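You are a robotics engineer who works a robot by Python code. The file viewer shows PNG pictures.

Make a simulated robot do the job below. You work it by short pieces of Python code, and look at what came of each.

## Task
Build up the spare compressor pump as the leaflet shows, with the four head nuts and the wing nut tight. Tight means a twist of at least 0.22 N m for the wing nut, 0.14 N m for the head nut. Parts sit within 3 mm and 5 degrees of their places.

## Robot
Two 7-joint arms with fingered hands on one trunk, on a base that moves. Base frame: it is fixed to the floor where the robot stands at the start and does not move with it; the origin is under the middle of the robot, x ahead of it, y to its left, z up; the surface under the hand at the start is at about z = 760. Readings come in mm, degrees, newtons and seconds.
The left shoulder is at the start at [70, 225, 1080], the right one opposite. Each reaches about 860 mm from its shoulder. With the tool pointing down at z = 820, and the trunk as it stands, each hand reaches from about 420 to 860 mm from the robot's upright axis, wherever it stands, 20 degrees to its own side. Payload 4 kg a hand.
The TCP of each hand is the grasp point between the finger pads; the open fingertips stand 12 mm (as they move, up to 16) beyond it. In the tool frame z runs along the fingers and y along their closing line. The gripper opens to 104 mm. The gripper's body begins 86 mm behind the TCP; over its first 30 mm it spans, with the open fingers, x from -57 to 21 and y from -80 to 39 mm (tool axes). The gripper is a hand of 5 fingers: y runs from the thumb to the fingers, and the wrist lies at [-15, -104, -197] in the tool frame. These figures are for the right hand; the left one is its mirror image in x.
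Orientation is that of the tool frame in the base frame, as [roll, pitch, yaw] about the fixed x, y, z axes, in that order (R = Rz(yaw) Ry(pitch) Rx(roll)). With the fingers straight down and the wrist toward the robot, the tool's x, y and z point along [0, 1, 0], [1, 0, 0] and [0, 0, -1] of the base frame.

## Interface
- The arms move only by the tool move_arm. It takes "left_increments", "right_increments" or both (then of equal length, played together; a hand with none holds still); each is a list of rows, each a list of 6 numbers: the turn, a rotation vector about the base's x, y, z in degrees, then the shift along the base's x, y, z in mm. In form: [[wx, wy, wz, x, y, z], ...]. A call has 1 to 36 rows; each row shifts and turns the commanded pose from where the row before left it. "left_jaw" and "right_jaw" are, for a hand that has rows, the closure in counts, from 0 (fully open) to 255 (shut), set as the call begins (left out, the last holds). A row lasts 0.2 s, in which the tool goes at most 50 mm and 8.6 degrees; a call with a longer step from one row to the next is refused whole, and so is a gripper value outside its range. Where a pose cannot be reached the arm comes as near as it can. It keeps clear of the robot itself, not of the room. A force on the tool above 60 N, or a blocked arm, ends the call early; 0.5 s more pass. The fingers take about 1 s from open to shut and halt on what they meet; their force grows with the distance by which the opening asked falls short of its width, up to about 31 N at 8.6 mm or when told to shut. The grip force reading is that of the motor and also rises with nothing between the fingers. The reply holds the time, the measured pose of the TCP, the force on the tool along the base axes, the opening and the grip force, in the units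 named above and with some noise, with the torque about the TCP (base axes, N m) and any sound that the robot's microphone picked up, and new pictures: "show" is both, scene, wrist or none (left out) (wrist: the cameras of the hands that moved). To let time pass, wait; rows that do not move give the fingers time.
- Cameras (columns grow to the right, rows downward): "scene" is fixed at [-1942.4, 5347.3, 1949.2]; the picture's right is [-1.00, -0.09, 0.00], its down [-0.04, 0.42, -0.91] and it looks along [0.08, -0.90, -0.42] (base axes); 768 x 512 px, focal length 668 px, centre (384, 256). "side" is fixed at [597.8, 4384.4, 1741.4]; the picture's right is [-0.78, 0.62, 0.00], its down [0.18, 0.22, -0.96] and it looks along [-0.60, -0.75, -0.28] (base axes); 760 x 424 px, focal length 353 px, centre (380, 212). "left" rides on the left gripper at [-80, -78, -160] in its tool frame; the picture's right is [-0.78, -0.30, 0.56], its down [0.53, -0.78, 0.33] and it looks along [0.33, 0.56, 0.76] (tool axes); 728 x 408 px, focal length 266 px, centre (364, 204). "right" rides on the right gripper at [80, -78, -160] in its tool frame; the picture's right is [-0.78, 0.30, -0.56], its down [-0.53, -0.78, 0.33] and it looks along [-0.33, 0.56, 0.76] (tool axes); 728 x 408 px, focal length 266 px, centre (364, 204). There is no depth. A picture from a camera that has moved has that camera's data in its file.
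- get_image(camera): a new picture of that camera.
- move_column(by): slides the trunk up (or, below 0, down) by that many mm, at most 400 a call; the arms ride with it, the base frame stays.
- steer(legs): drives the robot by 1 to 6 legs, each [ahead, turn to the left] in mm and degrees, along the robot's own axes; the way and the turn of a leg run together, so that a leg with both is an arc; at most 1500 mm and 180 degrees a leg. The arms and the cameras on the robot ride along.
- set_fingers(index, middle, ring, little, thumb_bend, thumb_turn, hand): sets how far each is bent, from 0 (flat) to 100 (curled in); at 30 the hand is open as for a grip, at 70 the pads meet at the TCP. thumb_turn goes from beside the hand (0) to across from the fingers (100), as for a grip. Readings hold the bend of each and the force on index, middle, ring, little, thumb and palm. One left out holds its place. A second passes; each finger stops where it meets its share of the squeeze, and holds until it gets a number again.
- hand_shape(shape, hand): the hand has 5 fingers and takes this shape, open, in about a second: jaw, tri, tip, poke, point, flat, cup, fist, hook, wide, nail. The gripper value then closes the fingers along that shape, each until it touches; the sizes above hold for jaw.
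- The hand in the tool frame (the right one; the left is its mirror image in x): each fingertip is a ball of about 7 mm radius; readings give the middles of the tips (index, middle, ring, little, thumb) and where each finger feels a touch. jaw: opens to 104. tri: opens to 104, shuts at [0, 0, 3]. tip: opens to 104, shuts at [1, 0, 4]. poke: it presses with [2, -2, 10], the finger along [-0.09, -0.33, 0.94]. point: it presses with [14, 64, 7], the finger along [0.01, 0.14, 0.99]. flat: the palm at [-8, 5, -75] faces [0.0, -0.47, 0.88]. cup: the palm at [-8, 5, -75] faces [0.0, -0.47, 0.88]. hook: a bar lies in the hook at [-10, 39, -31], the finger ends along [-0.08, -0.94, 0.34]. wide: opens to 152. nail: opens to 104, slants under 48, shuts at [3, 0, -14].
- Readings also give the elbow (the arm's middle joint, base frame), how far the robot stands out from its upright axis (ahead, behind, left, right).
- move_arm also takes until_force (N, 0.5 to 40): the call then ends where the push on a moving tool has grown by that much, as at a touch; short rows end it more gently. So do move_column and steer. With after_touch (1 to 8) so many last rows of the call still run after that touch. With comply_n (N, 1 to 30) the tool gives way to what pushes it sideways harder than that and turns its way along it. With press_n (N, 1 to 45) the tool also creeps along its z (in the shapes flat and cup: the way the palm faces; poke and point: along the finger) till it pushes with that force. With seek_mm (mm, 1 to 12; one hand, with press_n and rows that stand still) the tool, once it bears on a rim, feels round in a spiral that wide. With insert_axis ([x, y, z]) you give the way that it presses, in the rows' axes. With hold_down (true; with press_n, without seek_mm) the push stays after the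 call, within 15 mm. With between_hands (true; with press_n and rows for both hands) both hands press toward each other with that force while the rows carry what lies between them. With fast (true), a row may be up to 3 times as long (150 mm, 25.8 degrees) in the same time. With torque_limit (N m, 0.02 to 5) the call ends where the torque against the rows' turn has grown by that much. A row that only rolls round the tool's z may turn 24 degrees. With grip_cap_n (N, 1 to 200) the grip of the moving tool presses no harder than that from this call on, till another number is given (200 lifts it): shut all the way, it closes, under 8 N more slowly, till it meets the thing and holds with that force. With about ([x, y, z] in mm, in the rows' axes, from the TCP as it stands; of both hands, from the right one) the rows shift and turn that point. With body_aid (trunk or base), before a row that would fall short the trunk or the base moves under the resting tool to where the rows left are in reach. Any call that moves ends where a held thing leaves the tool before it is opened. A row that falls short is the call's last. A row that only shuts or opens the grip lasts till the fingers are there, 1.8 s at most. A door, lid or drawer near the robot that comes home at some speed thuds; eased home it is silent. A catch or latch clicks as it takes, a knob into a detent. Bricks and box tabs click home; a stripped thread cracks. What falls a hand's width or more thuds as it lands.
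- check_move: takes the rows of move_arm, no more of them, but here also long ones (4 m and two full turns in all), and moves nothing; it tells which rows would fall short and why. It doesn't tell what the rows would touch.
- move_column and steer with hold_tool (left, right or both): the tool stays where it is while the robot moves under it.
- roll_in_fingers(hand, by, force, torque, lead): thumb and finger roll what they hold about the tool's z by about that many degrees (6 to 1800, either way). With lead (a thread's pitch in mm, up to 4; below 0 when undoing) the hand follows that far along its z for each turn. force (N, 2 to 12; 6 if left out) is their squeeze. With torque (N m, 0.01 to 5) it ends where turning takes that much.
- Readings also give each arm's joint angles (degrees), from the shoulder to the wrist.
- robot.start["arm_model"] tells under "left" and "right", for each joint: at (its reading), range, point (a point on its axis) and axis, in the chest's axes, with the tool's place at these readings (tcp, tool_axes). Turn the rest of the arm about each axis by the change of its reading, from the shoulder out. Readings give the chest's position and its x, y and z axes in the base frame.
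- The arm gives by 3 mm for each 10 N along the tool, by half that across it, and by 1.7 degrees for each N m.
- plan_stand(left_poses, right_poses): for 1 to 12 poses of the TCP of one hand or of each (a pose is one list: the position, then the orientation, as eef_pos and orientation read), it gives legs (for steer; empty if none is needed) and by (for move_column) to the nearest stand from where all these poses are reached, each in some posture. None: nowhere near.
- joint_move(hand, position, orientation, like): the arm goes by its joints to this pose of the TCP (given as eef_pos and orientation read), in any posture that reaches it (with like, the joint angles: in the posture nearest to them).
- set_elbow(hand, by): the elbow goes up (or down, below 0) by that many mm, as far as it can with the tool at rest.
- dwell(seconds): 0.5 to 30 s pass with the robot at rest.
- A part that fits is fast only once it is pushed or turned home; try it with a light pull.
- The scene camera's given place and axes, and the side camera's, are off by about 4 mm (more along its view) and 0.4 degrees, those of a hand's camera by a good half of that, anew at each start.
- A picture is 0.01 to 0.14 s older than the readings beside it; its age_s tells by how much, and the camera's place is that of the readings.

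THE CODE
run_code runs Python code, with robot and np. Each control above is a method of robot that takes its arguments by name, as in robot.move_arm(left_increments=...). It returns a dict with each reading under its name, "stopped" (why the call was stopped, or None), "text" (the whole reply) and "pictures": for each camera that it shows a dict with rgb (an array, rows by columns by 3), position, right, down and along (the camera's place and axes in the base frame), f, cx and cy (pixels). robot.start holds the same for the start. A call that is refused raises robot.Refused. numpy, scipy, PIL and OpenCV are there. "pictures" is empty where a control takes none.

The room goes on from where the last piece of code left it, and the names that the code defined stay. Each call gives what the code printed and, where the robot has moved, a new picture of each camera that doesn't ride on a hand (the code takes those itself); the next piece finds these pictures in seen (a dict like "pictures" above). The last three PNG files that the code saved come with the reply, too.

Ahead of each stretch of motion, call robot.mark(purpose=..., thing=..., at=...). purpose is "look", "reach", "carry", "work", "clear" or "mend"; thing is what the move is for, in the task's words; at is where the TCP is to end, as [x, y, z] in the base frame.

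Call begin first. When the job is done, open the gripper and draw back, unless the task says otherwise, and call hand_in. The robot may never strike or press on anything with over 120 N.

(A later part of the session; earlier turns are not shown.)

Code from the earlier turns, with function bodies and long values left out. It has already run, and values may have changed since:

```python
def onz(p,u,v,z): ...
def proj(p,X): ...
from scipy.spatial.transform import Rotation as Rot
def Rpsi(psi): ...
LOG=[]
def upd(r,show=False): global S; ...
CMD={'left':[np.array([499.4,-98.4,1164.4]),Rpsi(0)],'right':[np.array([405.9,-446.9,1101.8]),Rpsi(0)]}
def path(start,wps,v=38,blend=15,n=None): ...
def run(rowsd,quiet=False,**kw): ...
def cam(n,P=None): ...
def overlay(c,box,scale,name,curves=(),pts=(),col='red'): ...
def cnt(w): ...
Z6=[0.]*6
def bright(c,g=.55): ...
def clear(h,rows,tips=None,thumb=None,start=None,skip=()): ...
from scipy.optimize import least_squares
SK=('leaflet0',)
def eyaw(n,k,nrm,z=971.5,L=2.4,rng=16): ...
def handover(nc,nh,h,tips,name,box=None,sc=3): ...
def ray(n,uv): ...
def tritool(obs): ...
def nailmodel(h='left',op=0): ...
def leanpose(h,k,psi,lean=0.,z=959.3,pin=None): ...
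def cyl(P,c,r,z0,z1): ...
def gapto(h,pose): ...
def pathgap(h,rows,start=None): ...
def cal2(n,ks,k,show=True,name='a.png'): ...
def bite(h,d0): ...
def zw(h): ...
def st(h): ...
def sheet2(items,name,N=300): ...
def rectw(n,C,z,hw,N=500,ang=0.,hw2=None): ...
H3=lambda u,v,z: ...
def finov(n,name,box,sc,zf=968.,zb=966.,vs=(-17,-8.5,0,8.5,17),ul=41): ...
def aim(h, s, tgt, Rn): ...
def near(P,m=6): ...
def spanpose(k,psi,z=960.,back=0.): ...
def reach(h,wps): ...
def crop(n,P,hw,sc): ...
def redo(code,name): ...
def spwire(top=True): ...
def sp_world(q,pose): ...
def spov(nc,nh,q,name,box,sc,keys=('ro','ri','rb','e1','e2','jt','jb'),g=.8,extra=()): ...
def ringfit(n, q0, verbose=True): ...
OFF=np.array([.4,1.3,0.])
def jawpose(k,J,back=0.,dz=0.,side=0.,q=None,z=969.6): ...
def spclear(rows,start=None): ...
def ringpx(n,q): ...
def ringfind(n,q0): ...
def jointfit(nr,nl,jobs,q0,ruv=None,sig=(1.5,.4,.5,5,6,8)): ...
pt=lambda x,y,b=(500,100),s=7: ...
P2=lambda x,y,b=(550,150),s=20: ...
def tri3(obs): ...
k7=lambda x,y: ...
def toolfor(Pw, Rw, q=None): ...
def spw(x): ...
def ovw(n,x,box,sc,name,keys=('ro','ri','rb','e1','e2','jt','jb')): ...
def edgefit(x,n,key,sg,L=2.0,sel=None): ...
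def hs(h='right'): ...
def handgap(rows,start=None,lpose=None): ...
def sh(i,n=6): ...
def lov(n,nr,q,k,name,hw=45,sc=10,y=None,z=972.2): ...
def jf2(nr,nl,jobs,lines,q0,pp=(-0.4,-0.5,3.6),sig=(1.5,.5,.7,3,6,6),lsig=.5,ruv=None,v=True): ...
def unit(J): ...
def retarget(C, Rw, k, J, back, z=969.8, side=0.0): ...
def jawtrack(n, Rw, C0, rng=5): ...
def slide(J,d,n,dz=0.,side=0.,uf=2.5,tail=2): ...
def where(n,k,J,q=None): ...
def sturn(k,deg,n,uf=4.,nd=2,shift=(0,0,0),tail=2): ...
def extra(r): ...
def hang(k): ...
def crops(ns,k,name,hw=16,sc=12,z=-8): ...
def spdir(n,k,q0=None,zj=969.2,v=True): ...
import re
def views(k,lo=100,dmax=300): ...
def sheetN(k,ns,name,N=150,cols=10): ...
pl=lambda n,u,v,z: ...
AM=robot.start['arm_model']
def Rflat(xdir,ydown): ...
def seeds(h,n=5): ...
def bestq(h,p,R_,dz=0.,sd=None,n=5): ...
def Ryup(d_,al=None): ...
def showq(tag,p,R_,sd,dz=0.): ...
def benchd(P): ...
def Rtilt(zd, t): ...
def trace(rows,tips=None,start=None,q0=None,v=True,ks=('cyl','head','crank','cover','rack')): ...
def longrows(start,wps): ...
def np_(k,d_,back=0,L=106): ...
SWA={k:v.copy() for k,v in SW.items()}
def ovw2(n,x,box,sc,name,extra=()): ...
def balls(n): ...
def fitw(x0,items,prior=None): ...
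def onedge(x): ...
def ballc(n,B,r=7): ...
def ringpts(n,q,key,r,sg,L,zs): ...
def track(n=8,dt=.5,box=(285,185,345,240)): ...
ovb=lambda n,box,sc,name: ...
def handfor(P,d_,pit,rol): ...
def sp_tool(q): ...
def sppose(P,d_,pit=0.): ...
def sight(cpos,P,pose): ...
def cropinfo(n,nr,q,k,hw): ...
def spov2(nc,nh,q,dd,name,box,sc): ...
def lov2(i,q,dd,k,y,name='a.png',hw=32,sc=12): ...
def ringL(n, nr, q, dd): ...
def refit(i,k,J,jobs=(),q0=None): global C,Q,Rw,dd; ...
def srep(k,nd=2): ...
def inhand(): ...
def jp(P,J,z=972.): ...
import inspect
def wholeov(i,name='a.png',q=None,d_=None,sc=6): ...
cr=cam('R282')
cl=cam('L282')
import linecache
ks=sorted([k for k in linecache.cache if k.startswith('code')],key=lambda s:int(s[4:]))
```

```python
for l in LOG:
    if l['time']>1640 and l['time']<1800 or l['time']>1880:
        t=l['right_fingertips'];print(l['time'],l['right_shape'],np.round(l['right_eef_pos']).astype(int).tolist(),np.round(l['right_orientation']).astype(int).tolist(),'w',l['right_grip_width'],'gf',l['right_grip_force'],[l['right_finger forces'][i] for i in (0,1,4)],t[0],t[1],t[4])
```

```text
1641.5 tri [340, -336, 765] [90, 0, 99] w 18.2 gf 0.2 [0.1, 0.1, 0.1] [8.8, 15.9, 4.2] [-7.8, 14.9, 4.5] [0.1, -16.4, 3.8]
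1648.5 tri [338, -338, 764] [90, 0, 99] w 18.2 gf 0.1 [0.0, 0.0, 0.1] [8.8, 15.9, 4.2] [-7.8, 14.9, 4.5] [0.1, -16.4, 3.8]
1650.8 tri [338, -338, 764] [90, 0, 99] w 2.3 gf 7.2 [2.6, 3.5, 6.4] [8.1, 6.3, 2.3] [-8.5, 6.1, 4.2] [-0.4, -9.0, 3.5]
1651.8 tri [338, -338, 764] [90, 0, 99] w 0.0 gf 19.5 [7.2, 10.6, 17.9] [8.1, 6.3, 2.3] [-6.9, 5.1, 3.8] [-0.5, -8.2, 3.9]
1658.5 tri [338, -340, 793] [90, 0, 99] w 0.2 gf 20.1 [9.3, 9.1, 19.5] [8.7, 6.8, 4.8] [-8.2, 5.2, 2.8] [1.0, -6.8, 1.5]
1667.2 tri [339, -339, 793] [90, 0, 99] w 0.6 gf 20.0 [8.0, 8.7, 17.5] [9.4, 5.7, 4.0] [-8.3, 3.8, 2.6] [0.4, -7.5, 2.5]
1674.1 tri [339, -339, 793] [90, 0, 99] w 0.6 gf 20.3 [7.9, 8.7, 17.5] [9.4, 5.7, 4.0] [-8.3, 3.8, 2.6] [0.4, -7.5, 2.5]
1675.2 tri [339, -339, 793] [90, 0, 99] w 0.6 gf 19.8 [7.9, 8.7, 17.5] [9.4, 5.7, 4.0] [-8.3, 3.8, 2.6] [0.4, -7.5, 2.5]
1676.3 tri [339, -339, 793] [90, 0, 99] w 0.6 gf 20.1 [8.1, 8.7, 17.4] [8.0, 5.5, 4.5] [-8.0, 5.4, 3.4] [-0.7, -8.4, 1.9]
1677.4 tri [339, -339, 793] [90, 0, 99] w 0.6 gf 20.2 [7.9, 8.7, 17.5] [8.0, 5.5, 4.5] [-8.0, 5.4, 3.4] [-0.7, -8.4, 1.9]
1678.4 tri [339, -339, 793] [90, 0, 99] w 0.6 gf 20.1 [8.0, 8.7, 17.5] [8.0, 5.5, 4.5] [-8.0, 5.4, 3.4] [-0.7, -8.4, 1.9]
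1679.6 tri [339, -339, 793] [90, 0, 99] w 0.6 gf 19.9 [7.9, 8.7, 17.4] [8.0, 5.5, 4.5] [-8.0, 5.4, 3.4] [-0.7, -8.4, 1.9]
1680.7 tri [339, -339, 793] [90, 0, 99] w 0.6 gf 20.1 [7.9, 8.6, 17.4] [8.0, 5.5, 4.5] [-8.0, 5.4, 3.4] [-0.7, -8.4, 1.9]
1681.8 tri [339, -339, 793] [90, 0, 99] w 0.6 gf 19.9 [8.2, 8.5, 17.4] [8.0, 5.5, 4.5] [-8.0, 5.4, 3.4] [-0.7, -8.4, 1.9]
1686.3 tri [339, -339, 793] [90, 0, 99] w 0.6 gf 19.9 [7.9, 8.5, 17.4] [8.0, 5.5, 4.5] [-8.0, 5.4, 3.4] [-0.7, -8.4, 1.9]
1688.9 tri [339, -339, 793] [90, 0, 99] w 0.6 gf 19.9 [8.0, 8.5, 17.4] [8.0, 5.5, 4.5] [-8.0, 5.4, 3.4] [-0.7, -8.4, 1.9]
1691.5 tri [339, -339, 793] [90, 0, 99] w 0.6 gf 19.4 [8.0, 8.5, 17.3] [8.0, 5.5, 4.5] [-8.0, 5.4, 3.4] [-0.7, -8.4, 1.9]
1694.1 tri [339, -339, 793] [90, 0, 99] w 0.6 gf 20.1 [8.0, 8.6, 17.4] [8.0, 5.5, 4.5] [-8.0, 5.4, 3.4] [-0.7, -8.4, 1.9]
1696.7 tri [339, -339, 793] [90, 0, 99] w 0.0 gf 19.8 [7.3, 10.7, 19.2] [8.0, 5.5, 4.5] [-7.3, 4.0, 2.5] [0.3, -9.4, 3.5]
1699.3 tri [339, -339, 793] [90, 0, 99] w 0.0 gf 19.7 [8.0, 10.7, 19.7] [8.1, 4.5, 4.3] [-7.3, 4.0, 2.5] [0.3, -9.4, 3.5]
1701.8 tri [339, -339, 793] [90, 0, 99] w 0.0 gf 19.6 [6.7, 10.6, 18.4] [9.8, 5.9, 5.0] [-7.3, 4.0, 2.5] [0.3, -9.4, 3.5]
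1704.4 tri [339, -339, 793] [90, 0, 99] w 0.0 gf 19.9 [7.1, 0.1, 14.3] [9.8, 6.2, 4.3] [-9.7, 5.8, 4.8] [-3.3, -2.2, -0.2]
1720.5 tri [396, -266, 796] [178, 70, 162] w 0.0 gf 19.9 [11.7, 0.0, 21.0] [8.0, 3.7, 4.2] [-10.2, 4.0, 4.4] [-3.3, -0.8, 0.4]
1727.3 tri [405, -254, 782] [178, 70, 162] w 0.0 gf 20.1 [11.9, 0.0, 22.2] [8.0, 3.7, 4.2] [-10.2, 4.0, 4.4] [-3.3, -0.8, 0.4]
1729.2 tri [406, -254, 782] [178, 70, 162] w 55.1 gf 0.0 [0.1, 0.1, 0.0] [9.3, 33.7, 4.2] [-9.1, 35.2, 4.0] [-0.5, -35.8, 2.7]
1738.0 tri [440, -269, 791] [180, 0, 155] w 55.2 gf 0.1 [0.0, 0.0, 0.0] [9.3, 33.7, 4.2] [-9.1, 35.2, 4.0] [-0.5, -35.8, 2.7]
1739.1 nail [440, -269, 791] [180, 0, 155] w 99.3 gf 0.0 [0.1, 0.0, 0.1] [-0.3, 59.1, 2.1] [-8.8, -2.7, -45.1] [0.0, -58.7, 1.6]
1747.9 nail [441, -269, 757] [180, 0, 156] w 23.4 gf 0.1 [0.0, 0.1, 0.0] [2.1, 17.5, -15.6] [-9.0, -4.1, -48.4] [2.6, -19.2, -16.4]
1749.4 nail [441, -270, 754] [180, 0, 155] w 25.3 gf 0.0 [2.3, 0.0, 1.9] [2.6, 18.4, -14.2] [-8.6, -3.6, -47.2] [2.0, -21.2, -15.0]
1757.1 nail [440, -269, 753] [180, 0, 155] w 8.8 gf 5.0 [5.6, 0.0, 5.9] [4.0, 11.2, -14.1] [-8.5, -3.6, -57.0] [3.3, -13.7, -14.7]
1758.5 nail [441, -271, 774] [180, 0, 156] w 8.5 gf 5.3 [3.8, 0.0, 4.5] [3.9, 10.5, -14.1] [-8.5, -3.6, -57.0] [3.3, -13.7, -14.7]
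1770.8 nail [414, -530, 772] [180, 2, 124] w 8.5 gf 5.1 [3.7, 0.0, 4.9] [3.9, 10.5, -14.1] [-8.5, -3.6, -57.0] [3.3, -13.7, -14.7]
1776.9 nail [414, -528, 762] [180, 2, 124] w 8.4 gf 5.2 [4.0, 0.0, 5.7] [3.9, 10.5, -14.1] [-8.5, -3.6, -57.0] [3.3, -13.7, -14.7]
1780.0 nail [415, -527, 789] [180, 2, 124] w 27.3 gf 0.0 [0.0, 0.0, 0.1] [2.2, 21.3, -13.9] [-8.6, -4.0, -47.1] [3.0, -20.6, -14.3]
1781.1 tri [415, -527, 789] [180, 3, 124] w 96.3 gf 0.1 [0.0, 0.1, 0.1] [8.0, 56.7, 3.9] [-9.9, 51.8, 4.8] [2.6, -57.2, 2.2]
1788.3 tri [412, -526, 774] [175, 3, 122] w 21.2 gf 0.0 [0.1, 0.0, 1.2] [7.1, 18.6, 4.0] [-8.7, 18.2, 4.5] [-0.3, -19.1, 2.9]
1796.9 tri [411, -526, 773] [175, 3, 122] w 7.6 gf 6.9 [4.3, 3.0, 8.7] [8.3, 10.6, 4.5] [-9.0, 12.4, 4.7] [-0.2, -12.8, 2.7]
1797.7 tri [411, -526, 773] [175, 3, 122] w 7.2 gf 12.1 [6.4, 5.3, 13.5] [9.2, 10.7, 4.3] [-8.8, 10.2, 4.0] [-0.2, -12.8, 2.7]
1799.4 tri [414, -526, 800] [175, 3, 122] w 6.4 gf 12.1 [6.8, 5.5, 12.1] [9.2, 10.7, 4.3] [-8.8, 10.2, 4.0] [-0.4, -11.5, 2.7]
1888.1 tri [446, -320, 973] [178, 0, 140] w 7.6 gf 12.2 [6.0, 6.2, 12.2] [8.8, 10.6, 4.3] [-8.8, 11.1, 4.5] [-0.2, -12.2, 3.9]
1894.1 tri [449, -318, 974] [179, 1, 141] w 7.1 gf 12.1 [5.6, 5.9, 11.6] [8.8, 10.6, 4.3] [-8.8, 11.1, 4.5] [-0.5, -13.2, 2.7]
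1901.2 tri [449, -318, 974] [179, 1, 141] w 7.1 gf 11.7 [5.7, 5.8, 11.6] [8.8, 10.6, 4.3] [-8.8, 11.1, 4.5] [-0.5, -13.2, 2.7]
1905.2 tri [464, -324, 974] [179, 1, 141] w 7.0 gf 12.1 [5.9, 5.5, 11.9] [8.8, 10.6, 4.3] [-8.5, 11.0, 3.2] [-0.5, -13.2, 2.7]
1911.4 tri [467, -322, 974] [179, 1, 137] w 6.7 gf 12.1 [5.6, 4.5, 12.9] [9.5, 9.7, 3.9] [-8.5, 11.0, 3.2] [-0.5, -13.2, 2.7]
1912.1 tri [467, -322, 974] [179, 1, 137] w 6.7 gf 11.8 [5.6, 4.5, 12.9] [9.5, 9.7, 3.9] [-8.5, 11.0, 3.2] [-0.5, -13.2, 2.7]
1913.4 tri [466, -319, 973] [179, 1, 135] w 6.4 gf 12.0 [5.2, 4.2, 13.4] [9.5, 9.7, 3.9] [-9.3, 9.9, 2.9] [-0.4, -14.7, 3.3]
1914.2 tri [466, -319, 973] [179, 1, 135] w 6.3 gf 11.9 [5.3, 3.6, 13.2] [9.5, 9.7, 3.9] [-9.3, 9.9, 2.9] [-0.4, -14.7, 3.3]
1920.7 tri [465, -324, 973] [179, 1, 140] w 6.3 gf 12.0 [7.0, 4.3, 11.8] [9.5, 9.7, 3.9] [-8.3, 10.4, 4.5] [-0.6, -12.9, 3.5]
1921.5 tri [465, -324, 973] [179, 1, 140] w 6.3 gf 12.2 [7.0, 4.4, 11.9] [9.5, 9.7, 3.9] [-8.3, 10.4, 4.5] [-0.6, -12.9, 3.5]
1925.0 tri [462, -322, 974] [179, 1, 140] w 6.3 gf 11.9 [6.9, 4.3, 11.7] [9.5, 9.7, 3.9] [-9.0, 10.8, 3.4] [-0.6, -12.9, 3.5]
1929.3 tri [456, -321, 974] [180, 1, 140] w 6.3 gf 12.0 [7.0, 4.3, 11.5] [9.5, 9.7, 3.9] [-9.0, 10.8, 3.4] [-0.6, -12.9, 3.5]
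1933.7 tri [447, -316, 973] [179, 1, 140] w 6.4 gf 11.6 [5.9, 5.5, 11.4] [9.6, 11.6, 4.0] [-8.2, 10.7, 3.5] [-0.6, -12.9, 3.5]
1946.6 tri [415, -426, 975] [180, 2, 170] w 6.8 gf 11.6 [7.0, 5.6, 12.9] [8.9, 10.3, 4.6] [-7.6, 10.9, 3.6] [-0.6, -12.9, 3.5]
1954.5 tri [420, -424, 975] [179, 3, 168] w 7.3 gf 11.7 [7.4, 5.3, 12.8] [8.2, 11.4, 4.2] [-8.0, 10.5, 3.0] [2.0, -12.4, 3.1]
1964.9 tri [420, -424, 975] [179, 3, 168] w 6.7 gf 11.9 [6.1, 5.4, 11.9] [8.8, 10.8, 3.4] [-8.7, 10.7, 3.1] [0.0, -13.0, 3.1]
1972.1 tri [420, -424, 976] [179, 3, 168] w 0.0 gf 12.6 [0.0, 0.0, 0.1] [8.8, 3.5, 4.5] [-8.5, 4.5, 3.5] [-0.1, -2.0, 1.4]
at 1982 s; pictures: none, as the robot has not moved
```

```python
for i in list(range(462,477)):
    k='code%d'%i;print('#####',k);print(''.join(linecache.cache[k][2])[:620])
for l in LOG:
    if 1362<l['time']<1500:
        t=l['right_fingertips'];print(l['time'],l['right_shape'],np.round(l['right_eef_pos']).astype(int).tolist(),np.round(l['right_orientation']).astype(int).tolist(),'w',l['right_grip_width'],'gf',l['right_grip_force'],[l['right_finger forces'][i] for i in (0,1,4)],t[0],t[4])
```

```text
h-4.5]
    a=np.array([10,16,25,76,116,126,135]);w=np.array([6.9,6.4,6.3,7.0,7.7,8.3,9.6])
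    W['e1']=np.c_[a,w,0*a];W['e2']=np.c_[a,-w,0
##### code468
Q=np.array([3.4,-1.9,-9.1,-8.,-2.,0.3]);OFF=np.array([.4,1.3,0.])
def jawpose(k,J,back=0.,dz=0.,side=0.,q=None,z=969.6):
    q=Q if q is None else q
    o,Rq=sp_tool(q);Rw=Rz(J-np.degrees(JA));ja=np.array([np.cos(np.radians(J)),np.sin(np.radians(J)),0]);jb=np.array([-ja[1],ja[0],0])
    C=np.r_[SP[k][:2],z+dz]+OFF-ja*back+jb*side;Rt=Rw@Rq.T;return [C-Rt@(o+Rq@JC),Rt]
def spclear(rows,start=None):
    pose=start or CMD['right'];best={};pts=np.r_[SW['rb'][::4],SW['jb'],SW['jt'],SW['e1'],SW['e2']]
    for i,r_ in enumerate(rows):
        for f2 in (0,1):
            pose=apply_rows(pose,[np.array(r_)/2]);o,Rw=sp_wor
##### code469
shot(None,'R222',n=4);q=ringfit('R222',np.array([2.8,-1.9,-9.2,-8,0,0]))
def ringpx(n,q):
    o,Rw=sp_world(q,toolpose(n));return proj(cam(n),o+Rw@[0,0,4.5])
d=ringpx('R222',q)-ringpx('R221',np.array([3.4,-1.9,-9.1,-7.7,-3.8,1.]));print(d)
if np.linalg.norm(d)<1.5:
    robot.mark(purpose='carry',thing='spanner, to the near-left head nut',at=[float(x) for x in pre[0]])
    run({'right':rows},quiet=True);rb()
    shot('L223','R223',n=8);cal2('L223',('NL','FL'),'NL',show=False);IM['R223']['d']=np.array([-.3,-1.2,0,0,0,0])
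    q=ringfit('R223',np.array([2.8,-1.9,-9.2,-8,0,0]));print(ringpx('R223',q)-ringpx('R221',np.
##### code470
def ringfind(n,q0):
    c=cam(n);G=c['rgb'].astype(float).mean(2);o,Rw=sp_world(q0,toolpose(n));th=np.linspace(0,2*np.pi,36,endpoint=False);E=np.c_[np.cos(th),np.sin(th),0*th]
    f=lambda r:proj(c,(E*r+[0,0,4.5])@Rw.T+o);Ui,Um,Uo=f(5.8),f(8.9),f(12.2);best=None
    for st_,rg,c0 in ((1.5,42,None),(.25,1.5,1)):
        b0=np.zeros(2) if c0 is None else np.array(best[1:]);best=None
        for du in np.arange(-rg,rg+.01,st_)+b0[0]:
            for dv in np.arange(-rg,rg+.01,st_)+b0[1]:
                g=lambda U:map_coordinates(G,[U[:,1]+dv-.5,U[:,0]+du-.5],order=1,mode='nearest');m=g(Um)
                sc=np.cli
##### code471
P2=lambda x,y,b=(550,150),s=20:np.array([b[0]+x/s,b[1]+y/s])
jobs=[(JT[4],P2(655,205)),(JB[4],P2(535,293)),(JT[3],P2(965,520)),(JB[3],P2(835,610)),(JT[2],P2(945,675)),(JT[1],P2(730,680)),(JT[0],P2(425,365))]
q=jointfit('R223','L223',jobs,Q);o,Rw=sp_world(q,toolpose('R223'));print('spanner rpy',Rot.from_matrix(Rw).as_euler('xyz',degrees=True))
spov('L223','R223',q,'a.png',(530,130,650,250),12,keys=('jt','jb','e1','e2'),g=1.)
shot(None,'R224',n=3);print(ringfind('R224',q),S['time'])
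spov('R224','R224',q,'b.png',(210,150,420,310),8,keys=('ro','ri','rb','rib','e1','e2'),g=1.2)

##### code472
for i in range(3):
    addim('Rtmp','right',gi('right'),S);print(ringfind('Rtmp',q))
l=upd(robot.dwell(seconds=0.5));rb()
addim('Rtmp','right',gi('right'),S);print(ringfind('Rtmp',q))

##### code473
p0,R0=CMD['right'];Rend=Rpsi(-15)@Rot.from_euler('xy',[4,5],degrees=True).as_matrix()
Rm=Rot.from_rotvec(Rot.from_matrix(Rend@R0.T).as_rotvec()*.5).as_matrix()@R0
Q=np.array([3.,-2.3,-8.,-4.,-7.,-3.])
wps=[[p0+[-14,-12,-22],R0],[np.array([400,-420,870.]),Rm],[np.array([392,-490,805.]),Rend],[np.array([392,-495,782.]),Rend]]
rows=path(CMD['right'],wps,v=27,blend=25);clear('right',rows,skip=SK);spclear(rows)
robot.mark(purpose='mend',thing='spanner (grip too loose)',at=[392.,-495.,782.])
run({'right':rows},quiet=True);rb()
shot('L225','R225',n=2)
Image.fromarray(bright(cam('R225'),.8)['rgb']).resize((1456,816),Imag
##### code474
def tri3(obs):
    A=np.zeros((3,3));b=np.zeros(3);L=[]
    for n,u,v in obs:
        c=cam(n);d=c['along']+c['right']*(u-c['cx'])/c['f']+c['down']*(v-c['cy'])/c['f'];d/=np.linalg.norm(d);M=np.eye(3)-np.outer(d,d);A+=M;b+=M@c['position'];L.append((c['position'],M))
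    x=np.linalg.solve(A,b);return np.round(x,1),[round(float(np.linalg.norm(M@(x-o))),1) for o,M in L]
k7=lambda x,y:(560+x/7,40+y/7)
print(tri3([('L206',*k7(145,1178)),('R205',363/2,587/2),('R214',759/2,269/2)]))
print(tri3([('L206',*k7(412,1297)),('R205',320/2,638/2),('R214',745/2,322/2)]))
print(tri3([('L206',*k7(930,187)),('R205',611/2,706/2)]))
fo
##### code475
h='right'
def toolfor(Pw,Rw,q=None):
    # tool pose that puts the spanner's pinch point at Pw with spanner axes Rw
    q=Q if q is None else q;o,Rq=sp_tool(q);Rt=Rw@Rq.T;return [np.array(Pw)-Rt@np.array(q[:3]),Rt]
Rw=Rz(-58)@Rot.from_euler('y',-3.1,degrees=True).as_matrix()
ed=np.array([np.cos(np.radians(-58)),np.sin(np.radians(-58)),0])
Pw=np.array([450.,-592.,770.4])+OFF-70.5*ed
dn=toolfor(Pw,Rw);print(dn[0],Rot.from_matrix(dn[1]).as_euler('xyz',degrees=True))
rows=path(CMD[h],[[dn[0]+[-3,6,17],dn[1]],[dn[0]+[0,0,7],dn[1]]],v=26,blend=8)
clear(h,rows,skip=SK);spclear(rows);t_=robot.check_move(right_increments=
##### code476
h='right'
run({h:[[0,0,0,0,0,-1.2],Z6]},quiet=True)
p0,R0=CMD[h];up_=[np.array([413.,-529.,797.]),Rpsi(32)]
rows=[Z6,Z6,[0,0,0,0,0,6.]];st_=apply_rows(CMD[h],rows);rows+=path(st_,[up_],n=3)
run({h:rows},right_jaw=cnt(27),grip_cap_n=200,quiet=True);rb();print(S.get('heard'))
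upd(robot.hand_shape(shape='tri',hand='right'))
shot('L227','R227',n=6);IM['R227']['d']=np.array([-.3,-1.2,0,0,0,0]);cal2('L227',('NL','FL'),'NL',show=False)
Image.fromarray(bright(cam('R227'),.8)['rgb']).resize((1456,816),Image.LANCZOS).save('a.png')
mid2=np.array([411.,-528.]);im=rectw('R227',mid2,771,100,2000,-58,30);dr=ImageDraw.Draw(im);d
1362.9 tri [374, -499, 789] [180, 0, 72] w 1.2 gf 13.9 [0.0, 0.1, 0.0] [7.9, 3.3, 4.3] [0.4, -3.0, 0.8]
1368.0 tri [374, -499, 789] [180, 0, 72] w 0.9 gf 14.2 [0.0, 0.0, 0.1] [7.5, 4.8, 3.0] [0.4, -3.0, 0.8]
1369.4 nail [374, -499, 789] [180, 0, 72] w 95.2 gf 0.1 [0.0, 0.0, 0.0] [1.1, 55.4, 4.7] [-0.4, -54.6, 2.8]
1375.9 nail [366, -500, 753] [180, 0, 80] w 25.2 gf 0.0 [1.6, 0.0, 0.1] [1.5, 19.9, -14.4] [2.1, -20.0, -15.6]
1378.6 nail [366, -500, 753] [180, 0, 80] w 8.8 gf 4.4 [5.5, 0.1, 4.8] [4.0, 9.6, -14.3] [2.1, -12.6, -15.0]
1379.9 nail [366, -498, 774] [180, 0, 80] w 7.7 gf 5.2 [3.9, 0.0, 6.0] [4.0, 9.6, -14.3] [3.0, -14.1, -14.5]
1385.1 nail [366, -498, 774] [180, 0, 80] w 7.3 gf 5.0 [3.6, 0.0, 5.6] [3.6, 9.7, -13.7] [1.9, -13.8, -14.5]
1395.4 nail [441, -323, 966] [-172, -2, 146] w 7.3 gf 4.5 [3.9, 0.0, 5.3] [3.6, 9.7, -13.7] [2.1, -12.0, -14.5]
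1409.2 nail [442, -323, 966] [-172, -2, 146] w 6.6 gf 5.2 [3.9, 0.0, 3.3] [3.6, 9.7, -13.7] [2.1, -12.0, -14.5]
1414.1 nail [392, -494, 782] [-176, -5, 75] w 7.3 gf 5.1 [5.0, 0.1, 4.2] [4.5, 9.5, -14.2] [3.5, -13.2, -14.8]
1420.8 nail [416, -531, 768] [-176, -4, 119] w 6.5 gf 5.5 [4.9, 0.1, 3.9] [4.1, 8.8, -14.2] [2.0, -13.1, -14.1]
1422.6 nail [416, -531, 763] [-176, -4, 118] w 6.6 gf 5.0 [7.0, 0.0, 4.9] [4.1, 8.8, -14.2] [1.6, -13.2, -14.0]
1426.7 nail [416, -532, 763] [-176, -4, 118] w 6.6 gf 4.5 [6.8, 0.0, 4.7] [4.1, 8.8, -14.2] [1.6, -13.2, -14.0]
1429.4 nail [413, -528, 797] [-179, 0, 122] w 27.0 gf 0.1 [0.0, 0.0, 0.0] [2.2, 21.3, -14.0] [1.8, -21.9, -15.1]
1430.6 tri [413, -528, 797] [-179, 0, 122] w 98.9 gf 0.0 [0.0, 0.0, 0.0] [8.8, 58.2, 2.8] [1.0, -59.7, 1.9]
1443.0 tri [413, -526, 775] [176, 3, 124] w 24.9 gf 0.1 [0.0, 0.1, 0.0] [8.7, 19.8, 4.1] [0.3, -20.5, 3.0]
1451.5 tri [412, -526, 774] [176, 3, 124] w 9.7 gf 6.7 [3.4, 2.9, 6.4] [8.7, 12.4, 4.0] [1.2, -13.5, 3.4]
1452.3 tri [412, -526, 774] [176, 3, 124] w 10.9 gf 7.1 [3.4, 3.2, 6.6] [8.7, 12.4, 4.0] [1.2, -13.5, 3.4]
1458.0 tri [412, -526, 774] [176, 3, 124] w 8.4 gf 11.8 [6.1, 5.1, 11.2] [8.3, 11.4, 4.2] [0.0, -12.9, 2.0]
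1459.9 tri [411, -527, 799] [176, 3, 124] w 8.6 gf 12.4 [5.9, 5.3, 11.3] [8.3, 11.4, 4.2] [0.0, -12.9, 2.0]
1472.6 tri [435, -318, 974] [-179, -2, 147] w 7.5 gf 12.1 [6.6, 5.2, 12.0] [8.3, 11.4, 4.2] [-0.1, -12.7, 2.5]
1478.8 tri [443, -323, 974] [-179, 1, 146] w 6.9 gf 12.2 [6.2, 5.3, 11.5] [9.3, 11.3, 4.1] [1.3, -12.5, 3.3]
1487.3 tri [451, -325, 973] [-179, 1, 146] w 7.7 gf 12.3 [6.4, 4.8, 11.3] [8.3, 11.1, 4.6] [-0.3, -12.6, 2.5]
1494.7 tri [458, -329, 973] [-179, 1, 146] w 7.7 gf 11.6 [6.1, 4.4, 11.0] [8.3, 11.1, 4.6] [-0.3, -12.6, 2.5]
at 1982 s; pictures: none, as the robot has not moved
```

```python
SWB={k:v*[1,-1,1] for k,v in SWA.items()}
SW={k:v.copy() for k,v in SWB.items()}
x=np.array([361.8,-398.3,765.,-44.2,-.7,0])
for it in range(4):
    obs=edgefit(x,'R282','ro',-1,L=3 if it==0 else 2)+edgefit(x,'R282','ri',1,L=3 if it==0 else 2)
    def f(y):
        o,Rw=spw(np.r_[y[:2],x[2:]]);r={'ro':y[2],'ri':y[3]}
        return np.r_[[(proj(cam(n),Rw@(P*r[k]+[0,0,4.5])+o)-u)@d/.3 for n,P,k,u,d in obs],(y[2]-10.5)/.5,(y[3]-7.2)/.5]
    s=least_squares(f,np.r_[x[:2],10.5,7.2],loss='soft_l1');x[:2]=s.x[:2]
print(np.round(s.x,1),len(obs))
ovw2('R282',x,(195,225,325,395),7,'a.png');ovw2('L282',x,(480,205,570,340),8,'b.png')
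xs=x.copy()
def T_(p,psi): return [np.array(p,float),Rpsi(psi)]
print('ring',reach('right',[T_([362,-398,800],46),T_([362,-398,753],46)]))
for psi in (110,130,145,158):
    print('home',psi,reach('right',[T_([500,-540,900],48),T_([400,-500,830],(48+psi)/2),T_([377,-494,800],psi),T_([377,-494,773],psi)]))
print('FR',reach('right',[T_([416,-505,800],40),T_([480,-560,950],45),T_([640,-510,974],48),T_([622.7,-498.4,974],48),T_([607,-512,974],33)]))
```

```text
[ 361.3 -400.2   10.7    6.6] 26
ring every row is in reach
home 110 every row is in reach
home 130 every row is in reach
home 145 every row is in reach
home 158 every row is in reach
FR every row is in reach
at 1985 s; pictures: scene, side, a.png, b.png
```

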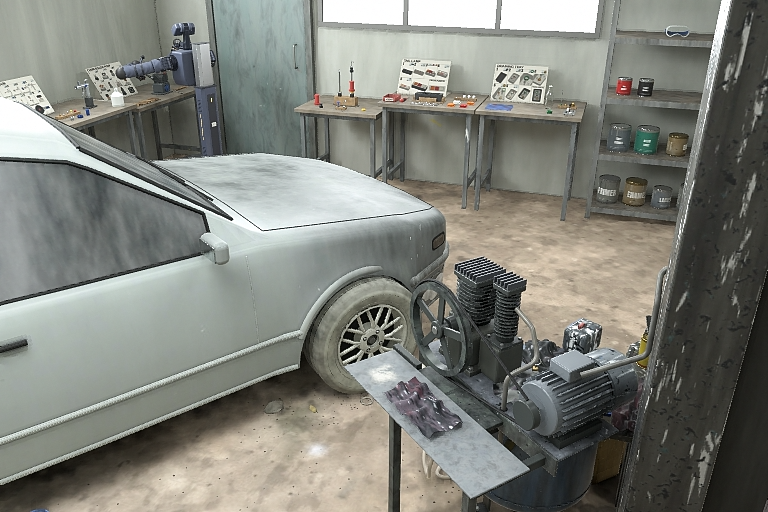

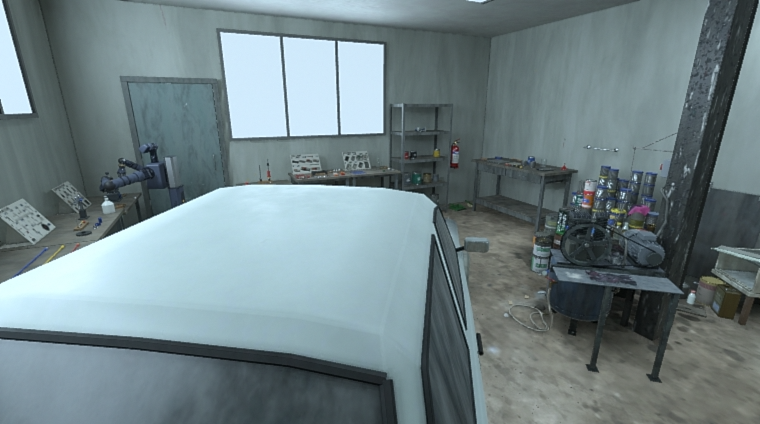

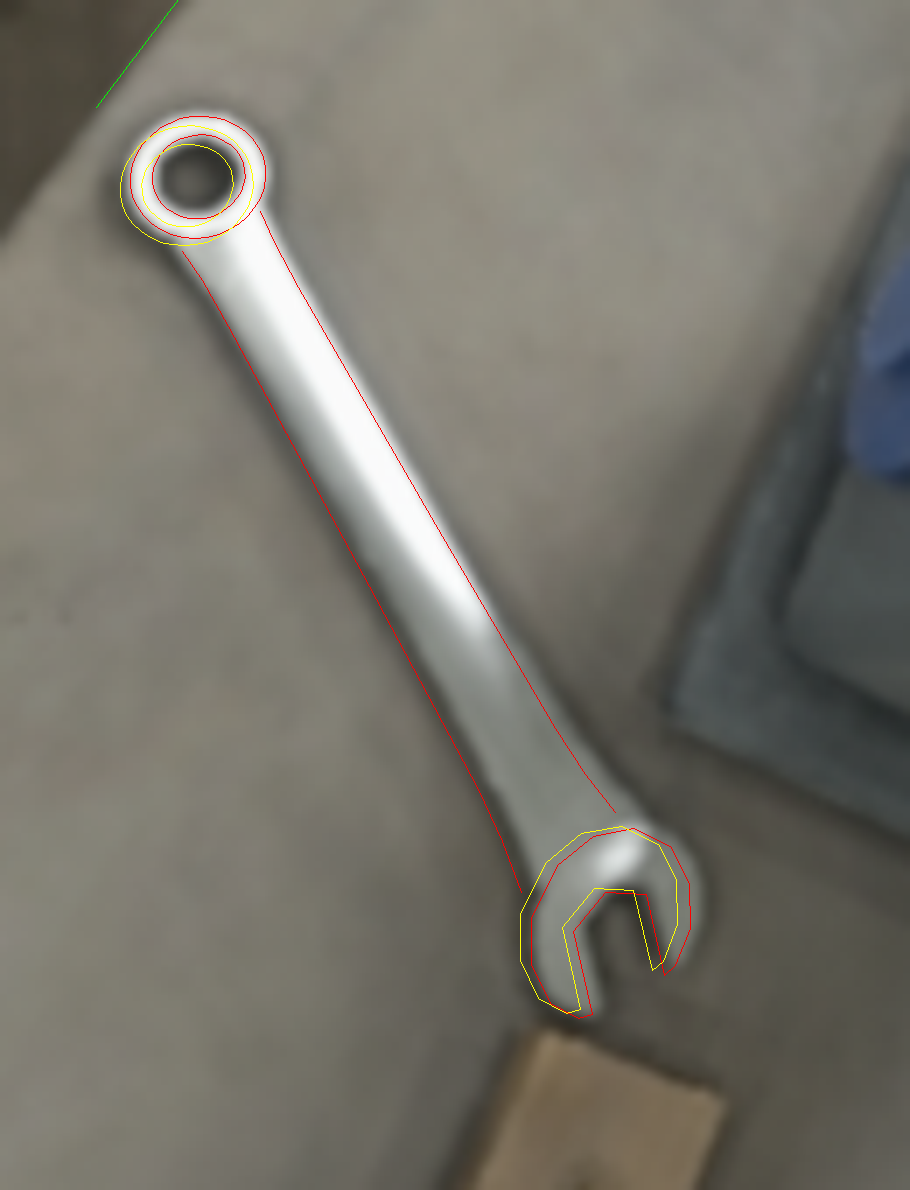

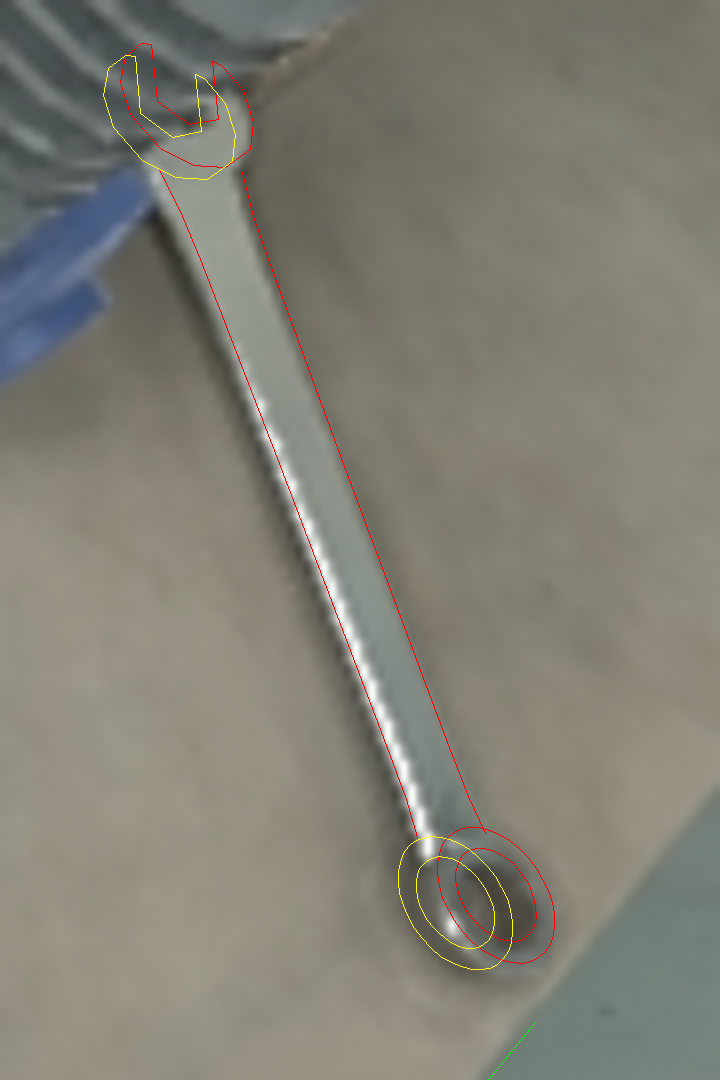

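```python
cr=cam('R282');cl=cam('L282')
for nm,c_,uv,z in (('strip a',cr,(544/2,744/2),771),('strip b',cr,(598/2,763/2),771),('dimple',cr,(560/2,794/2),771),('plate corner',cr,(581/2,655/2),761),('bench FRc',cl,(1262/2,447/2),761),('bench BRc',cl,(855/2,82/2),761),('bench R',cl,(1060/2,268/2),761)):
    P=onz(c_,*uv,z);print(nm,np.round(P),'u,v',np.round([P@unit(-13.6),P@unit(76.4)]))
dF=-44.2;ring=np.array([361.3,-400.2,765.]);LJ=162.
PT=np.array([3.2,-1.3,-12.5])     # pinch point in the tool (nail shape)
def Rflip(t,psi=dF+90):  # wrist leans toward the heading dF by t degrees
    return Rot.from_rotvec(unit(psi)*np.radians(t)).as_matrix()@Rpsi(psi)
print('tool z at tilt 30',np.round(Rflip(30)[:,2],2),'heading',np.round(unit(dF),2))
def ringpose(P,t): R_=Rflip(t);return [np.array(P)-R_@PT,R_]
piv=ring+unit(dF)*LJ;piv[2]=762.
up=[ringpose(piv-unit(dF)*(LJ+3)*np.cos(np.radians(e))+[0,0,(LJ+2)*np.sin(np.radians(e))+3*np.cos(np.radians(e))],t) for e,t in ((0,0),(12,0),(25,2),(40,7),(55,14),(68,21),(80,27))]
piv2=np.array([470.,-552,771.])
top=ringpose(piv2+[0,0,LJ+7],30)
dn=[ringpose(piv2+unit(dF)*LJ*np.cos(np.radians(e))+[0,0,LJ*np.sin(np.radians(e))-1],30) for e in (84,70,55,40,25,10,0)]
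tipsN=[[4,14,-14],[-8.5,-3.6,-57],[-25,-6,-62],[-36,-8,-64],[3,-17,-14.7]]
rows=path(up[0],up[1:]+[top]+dn,v=20,blend=10);print(len(rows))
clear('right',rows,tips=tipsN,start=up[0],skip=SK);handgap(rows,up[0])
print(reach('right',[[up[0][0]+[0,0,40],up[0][1]]]+up+[top]+dn))
_=trace(rows[::1],tipsN,start=up[0],v=False);print([ (t[0],t[2],t[3],t[5]) for t in _][::2]);print(_[-1])
print(np.round(dn[-1][0]))
```

```text
strip a [ 457. -520.  771.] u,v [ 567. -398.]
strip b [ 494. -528.  771.] u,v [ 604. -397.]
dimple [ 474. -544.  771.] u,v [ 589. -417.]
plate corner [ 472. -471.  761.] u,v [ 569. -347.]
bench FRc [ 275. -702.  761.] u,v [ 432. -617.]
bench BRc [ 848. -837.  761.] u,v [1021. -614.]
bench R [ 513. -755.  761.] u,v [ 676. -613.]
tool z at tilt 30 [-0.4  0.3 -0.9] heading [ 0.7 -0.7  0. ]
29
right {'studs': (15, 8, [-36, 45, -104]), 'crank': (55, 3, [-38, 22, -80]), 'table': (-2, 0, [3, -17, -15]), 'cyl': (12, 10, [4, 37, -44]), 'head': (4, 10, [4, 45, -54]), 'filter': (38, 10, [-8, 45, -97]), 'cstud': (61, 10, [-8, 45, -97]), 'disc': (36, 9, [-25, 45, -102]), 'cover': (36, 10, [-8, 45, -97])}
hands (197, 2, [-0.0, -59.0, 2.0], [-25.0, 45.0, -105.0])
right hand would fall short: row 11, 12, 13, 14, 15, 16 (row 11: joint 4 at its end (1 is at the shoulder); short by 22.0 mm and 0.0 degrees; no clear posture reaches the last pose from here; it does with the base 200.0 mm ahead and 0.0 to the left and the trunk moved by -150.0; with body_aid the robot looks for a place from whi
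[(0, 2, 59, 25), (2, 37, 56, 24), (4, 73, 41, 27), (6, 106, 18, 36), (8, 131, 10, 35), (10, 147, 4, 29), (12, 158, 31, 22), (14, 167, 66, 16), (16, 157, 87, 6), (18, 144, 102, 5), (20, 123, 122, 5), (22, 94, 137, 5), (24, 60, 147, 5), (26, 22, 155, 5), (28, 0, 157, 5)]
(28, array([ 585., -662.,  758.]), 0, 157, 120, 5, array([ 76.,  18., -70.,   7., 111., -90., -78.]))
[ 585. -662.  758.]
at 1987 s; pictures: scene, side
```

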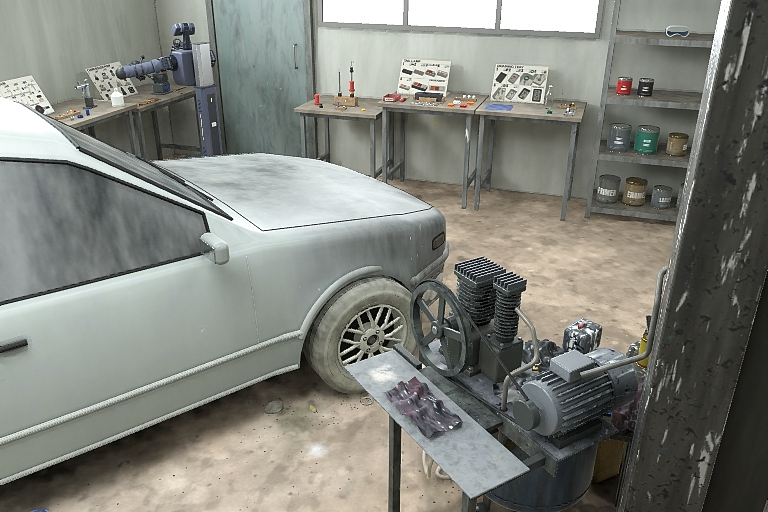

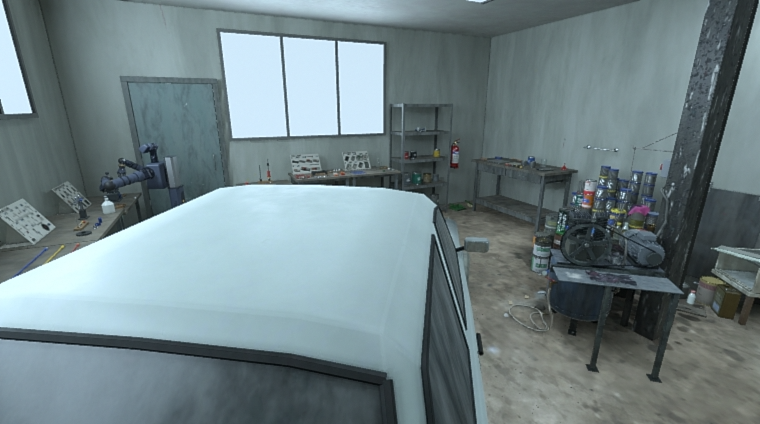

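```python
def ringpose2(P,hd,t):
    R_=Rflip(t,hd+90);return [np.array(P,float)-R_@PT,R_]
q0=[20,30,-40,70,70,-70,-20]
for P,hd in (([581,-639,765],-40),([590,-620,765],-30),([560,-660,765],-50),([450,-596,776],-66.6),([379,-650,765],-103)):
    for t in (-15,0,15,30):
        p,R_=ringpose2(P,hd,t);q_,e,mg,el=bestq('right',p,R_,sd=[q0,[60,25,-60,40,100,-80,-60]]);print(P,hd,t,'err %.0f mg %.0f'%(e,mg),np.round(q_))
print(AM['right']['range'])
```

```text
[581, -639, 765] -40 -15 err 0 mg 22 [ 68.  21. -44.  24.  86. -70. -98.]
[581, -639, 765] -40 0 err 32 mg 5 [ 75.  15. -48.   7.  88. -78. -97.]
[581, -639, 765] -40 15 err 71 mg 5 [ 75.  15. -45.   7.  84. -86. -88.]
[581, -639, 765] -40 30 err 110 mg 5 [ 74.  15. -35.   7.  75. -94. -80.]
[590, -620, 765] -30 -15 err 4 mg 6 [  74.   14.  -40.    8.   83.  -75. -113.]
[590, -620, 765] -30 0 err 41 mg 5 [  76.   14.  -57.    7.   96.  -82. -103.]
[590, -620, 765] -30 15 err 80 mg 5 [ 75.  13. -44.   7.  80. -90. -94.]
[590, -620, 765] -30 30 err 118 mg 5 [ 76.  13. -52.   7.  89. -97. -86.]
[560, -660, 765] -50 -15 err 0 mg 37 [ 62.  29. -44.  39.  84. -65. -82.]
[560, -660, 765] -50 0 err 18 mg 5 [ 74.  18. -45.   7.  86. -76. -91.]
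[560, -660, 765] -50 15 err 57 mg 5 [ 74.  18. -40.   7.  82. -84. -83.]
[560, -660, 765] -50 30 err 95 mg 5 [ 73.  18. -35.   7.  79. -92. -75.]
[450, -596, 776] -66.6 -15 err 0 mg 51 [ 46.  57. -52.  93.  73. -50. -32.]
[450, -596, 776] -66.6 0 err 0 mg 54 [ 49.  53. -51.  81.  89. -61. -40.]
[450, -596, 776] -66.6 15 err 0 mg 43 [ 54.  47. -51.  65. 101. -72. -45.]
[450, -596, 776] -66.6 30 err 0 mg 31 [ 59.  40. -54.  45. 110. -84. -49.]
[379, -650, 765] -103 -15 err 0 mg 41 [ 38.  67. -52. 103.  44. -52.  19.]
[379, -650, 765] -103 0 err 0 mg 48 [ 37.  68. -48.  96.  68. -46.   7.]
[379, -650, 765] -103 15 err 0 mg 58 [ 27.  61. -29.  86.  85. -54.  -9.]
[379, -650, 765] -103 30 err 0 mg 50 [ 25.  54. -18.  74.  95. -65. -18.]
[[-66.0, 170.0], [-23.0, 147.0], [-147.0, 147.0], [2.0, 144.0], [-164.0, 164.0], [-115.0, 115.0], [-172.0, 172.0]]
at 1987 s; pictures: none, as the robot has not moved
```

```python
Rn=Rpsi(dF+90)
over=[np.r_[(ring+OFF-Rn@np.array([3.2,-1.3,0]))[:2],783.],Rn]
mid_=[np.array([385,-408,890.]),Rpsi(58)]
rows=path(CMD['right'],[mid_,over],v=38,blend=30)
tipsO=[[-.3,59,2],[-8.8,-2.7,-45],[-25,-6,-62],[-36,-8,-64],[0,-59,1.6]]
print(len(rows));clear('right',rows[:2],tips=tipsO,skip=SK);clear('right',rows,tips=tipsN,skip=SK);handgap(rows)
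robot.mark(purpose='mend',thing='dropped spanner',at=[float(over[0][0]),float(over[0][1]),753.])
upd(robot.hand_shape(shape='nail',hand='right'))
r=run({'right':rows+[Z6]},right_jaw=cnt(33),grip_cap_n=200);hs()
sh(283,6)
x=xs.copy()
for it in range(4):
    obs=edgefit(x,'R283','ro',-1,L=3 if it==0 else 2)+edgefit(x,'R283','ri',1,L=3 if it==0 else 2)
    def f(y):
        o,Rw=spw(np.r_[y[:2],x[2:]]);r={'ro':y[2],'ri':y[3]}
        return np.r_[[(proj(cam(n),Rw@(P*r[k]+[0,0,4.5])+o)-u)@d/.3 for n,P,k,u,d in obs],(y[2]-10.5)/.5,(y[3]-7.2)/.5]
    s=least_squares(f,np.r_[x[:2],10.5,7.2],loss='soft_l1');x[:2]=s.x[:2]
print(np.round(s.x,1),len(obs))
u,v=proj(cam('R283'),xs[:3]).astype(int);print(u,v)
ovw2('R283',xs,(u-50,v-50,u+50,v+50),9,'a.png')
u,v=proj(cam('L283'),xs[:3]).astype(int);ovw2('L283',xs,(u-45,v-60,u+55,v+30),9,'b.png')
```

```text
8
right {'studs': (57, 1, [-38, 22, -80]), 'cyl': (67, 1, [0, 59, 2]), 'head': (59, 1, [-38, 22, -80]), 'filter': (50, 1, [-38, 22, -80]), 'cstud': (68, 0, [-38, 22, -80]), 'disc': (60, 1, [-38, 22, -80]), 'cover': (47, 1, [-38, 22, -80])}
right {'studs': (50, 2, [-38, 22, -80]), 'crank': (57, 6, [-38, 22, -80]), 'table': (25, 7, [3, -17, -15]), 'cyl': (47, 4, [-38, 22, -80]), 'head': (46, 3, [-38, 22, -80]), 'filter': (50, 1, [-38, 22, -80]), 'cstud': (68, 0, [-38, 22, -80]), 'disc': (58, 2, [-38, 22, -80]), 'cover': (47, 1, [-38, 22, -80])}
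hands (183, 3, [-0.0, -59.0, 2.0], [-8.0, 45.0, -36.0])
right t 1991.0 pos [364.3, -398.6, 780.8] cmd [ 364.9 -400.2  783. ] rpy [-180.0, -0.3, 136.0] F [0.3, -0.1, -0.2] T [-0.01, 0.01, -0.04] 
  w 33.2 gf 0.1 [0.1, 0.0, 0.0, 0.0, 0.1, 0.1] q [33.9, 58.4, -45.1, 120.5, 81.9, -64.6, -29.5] el [4.3, -567.8, 947.0] chest z 1093.9
1991.0 w 33.2 ff [0.1, 0.0, 0.0, 0.0, 0.1, 0.1] tips [[2.3, 23.0, -14.2], [-9.0, -4.4, -46.9], [2.2, -23.9, -15.0]] touch None F [0.3, -0.1, -0.2] T [-0.01, 0.01, -0.04] 
[ 361.6 -399.4   11.5    7.2] 23
345 261
at 1995 s; pictures: scene, side, a.png, b.png
```

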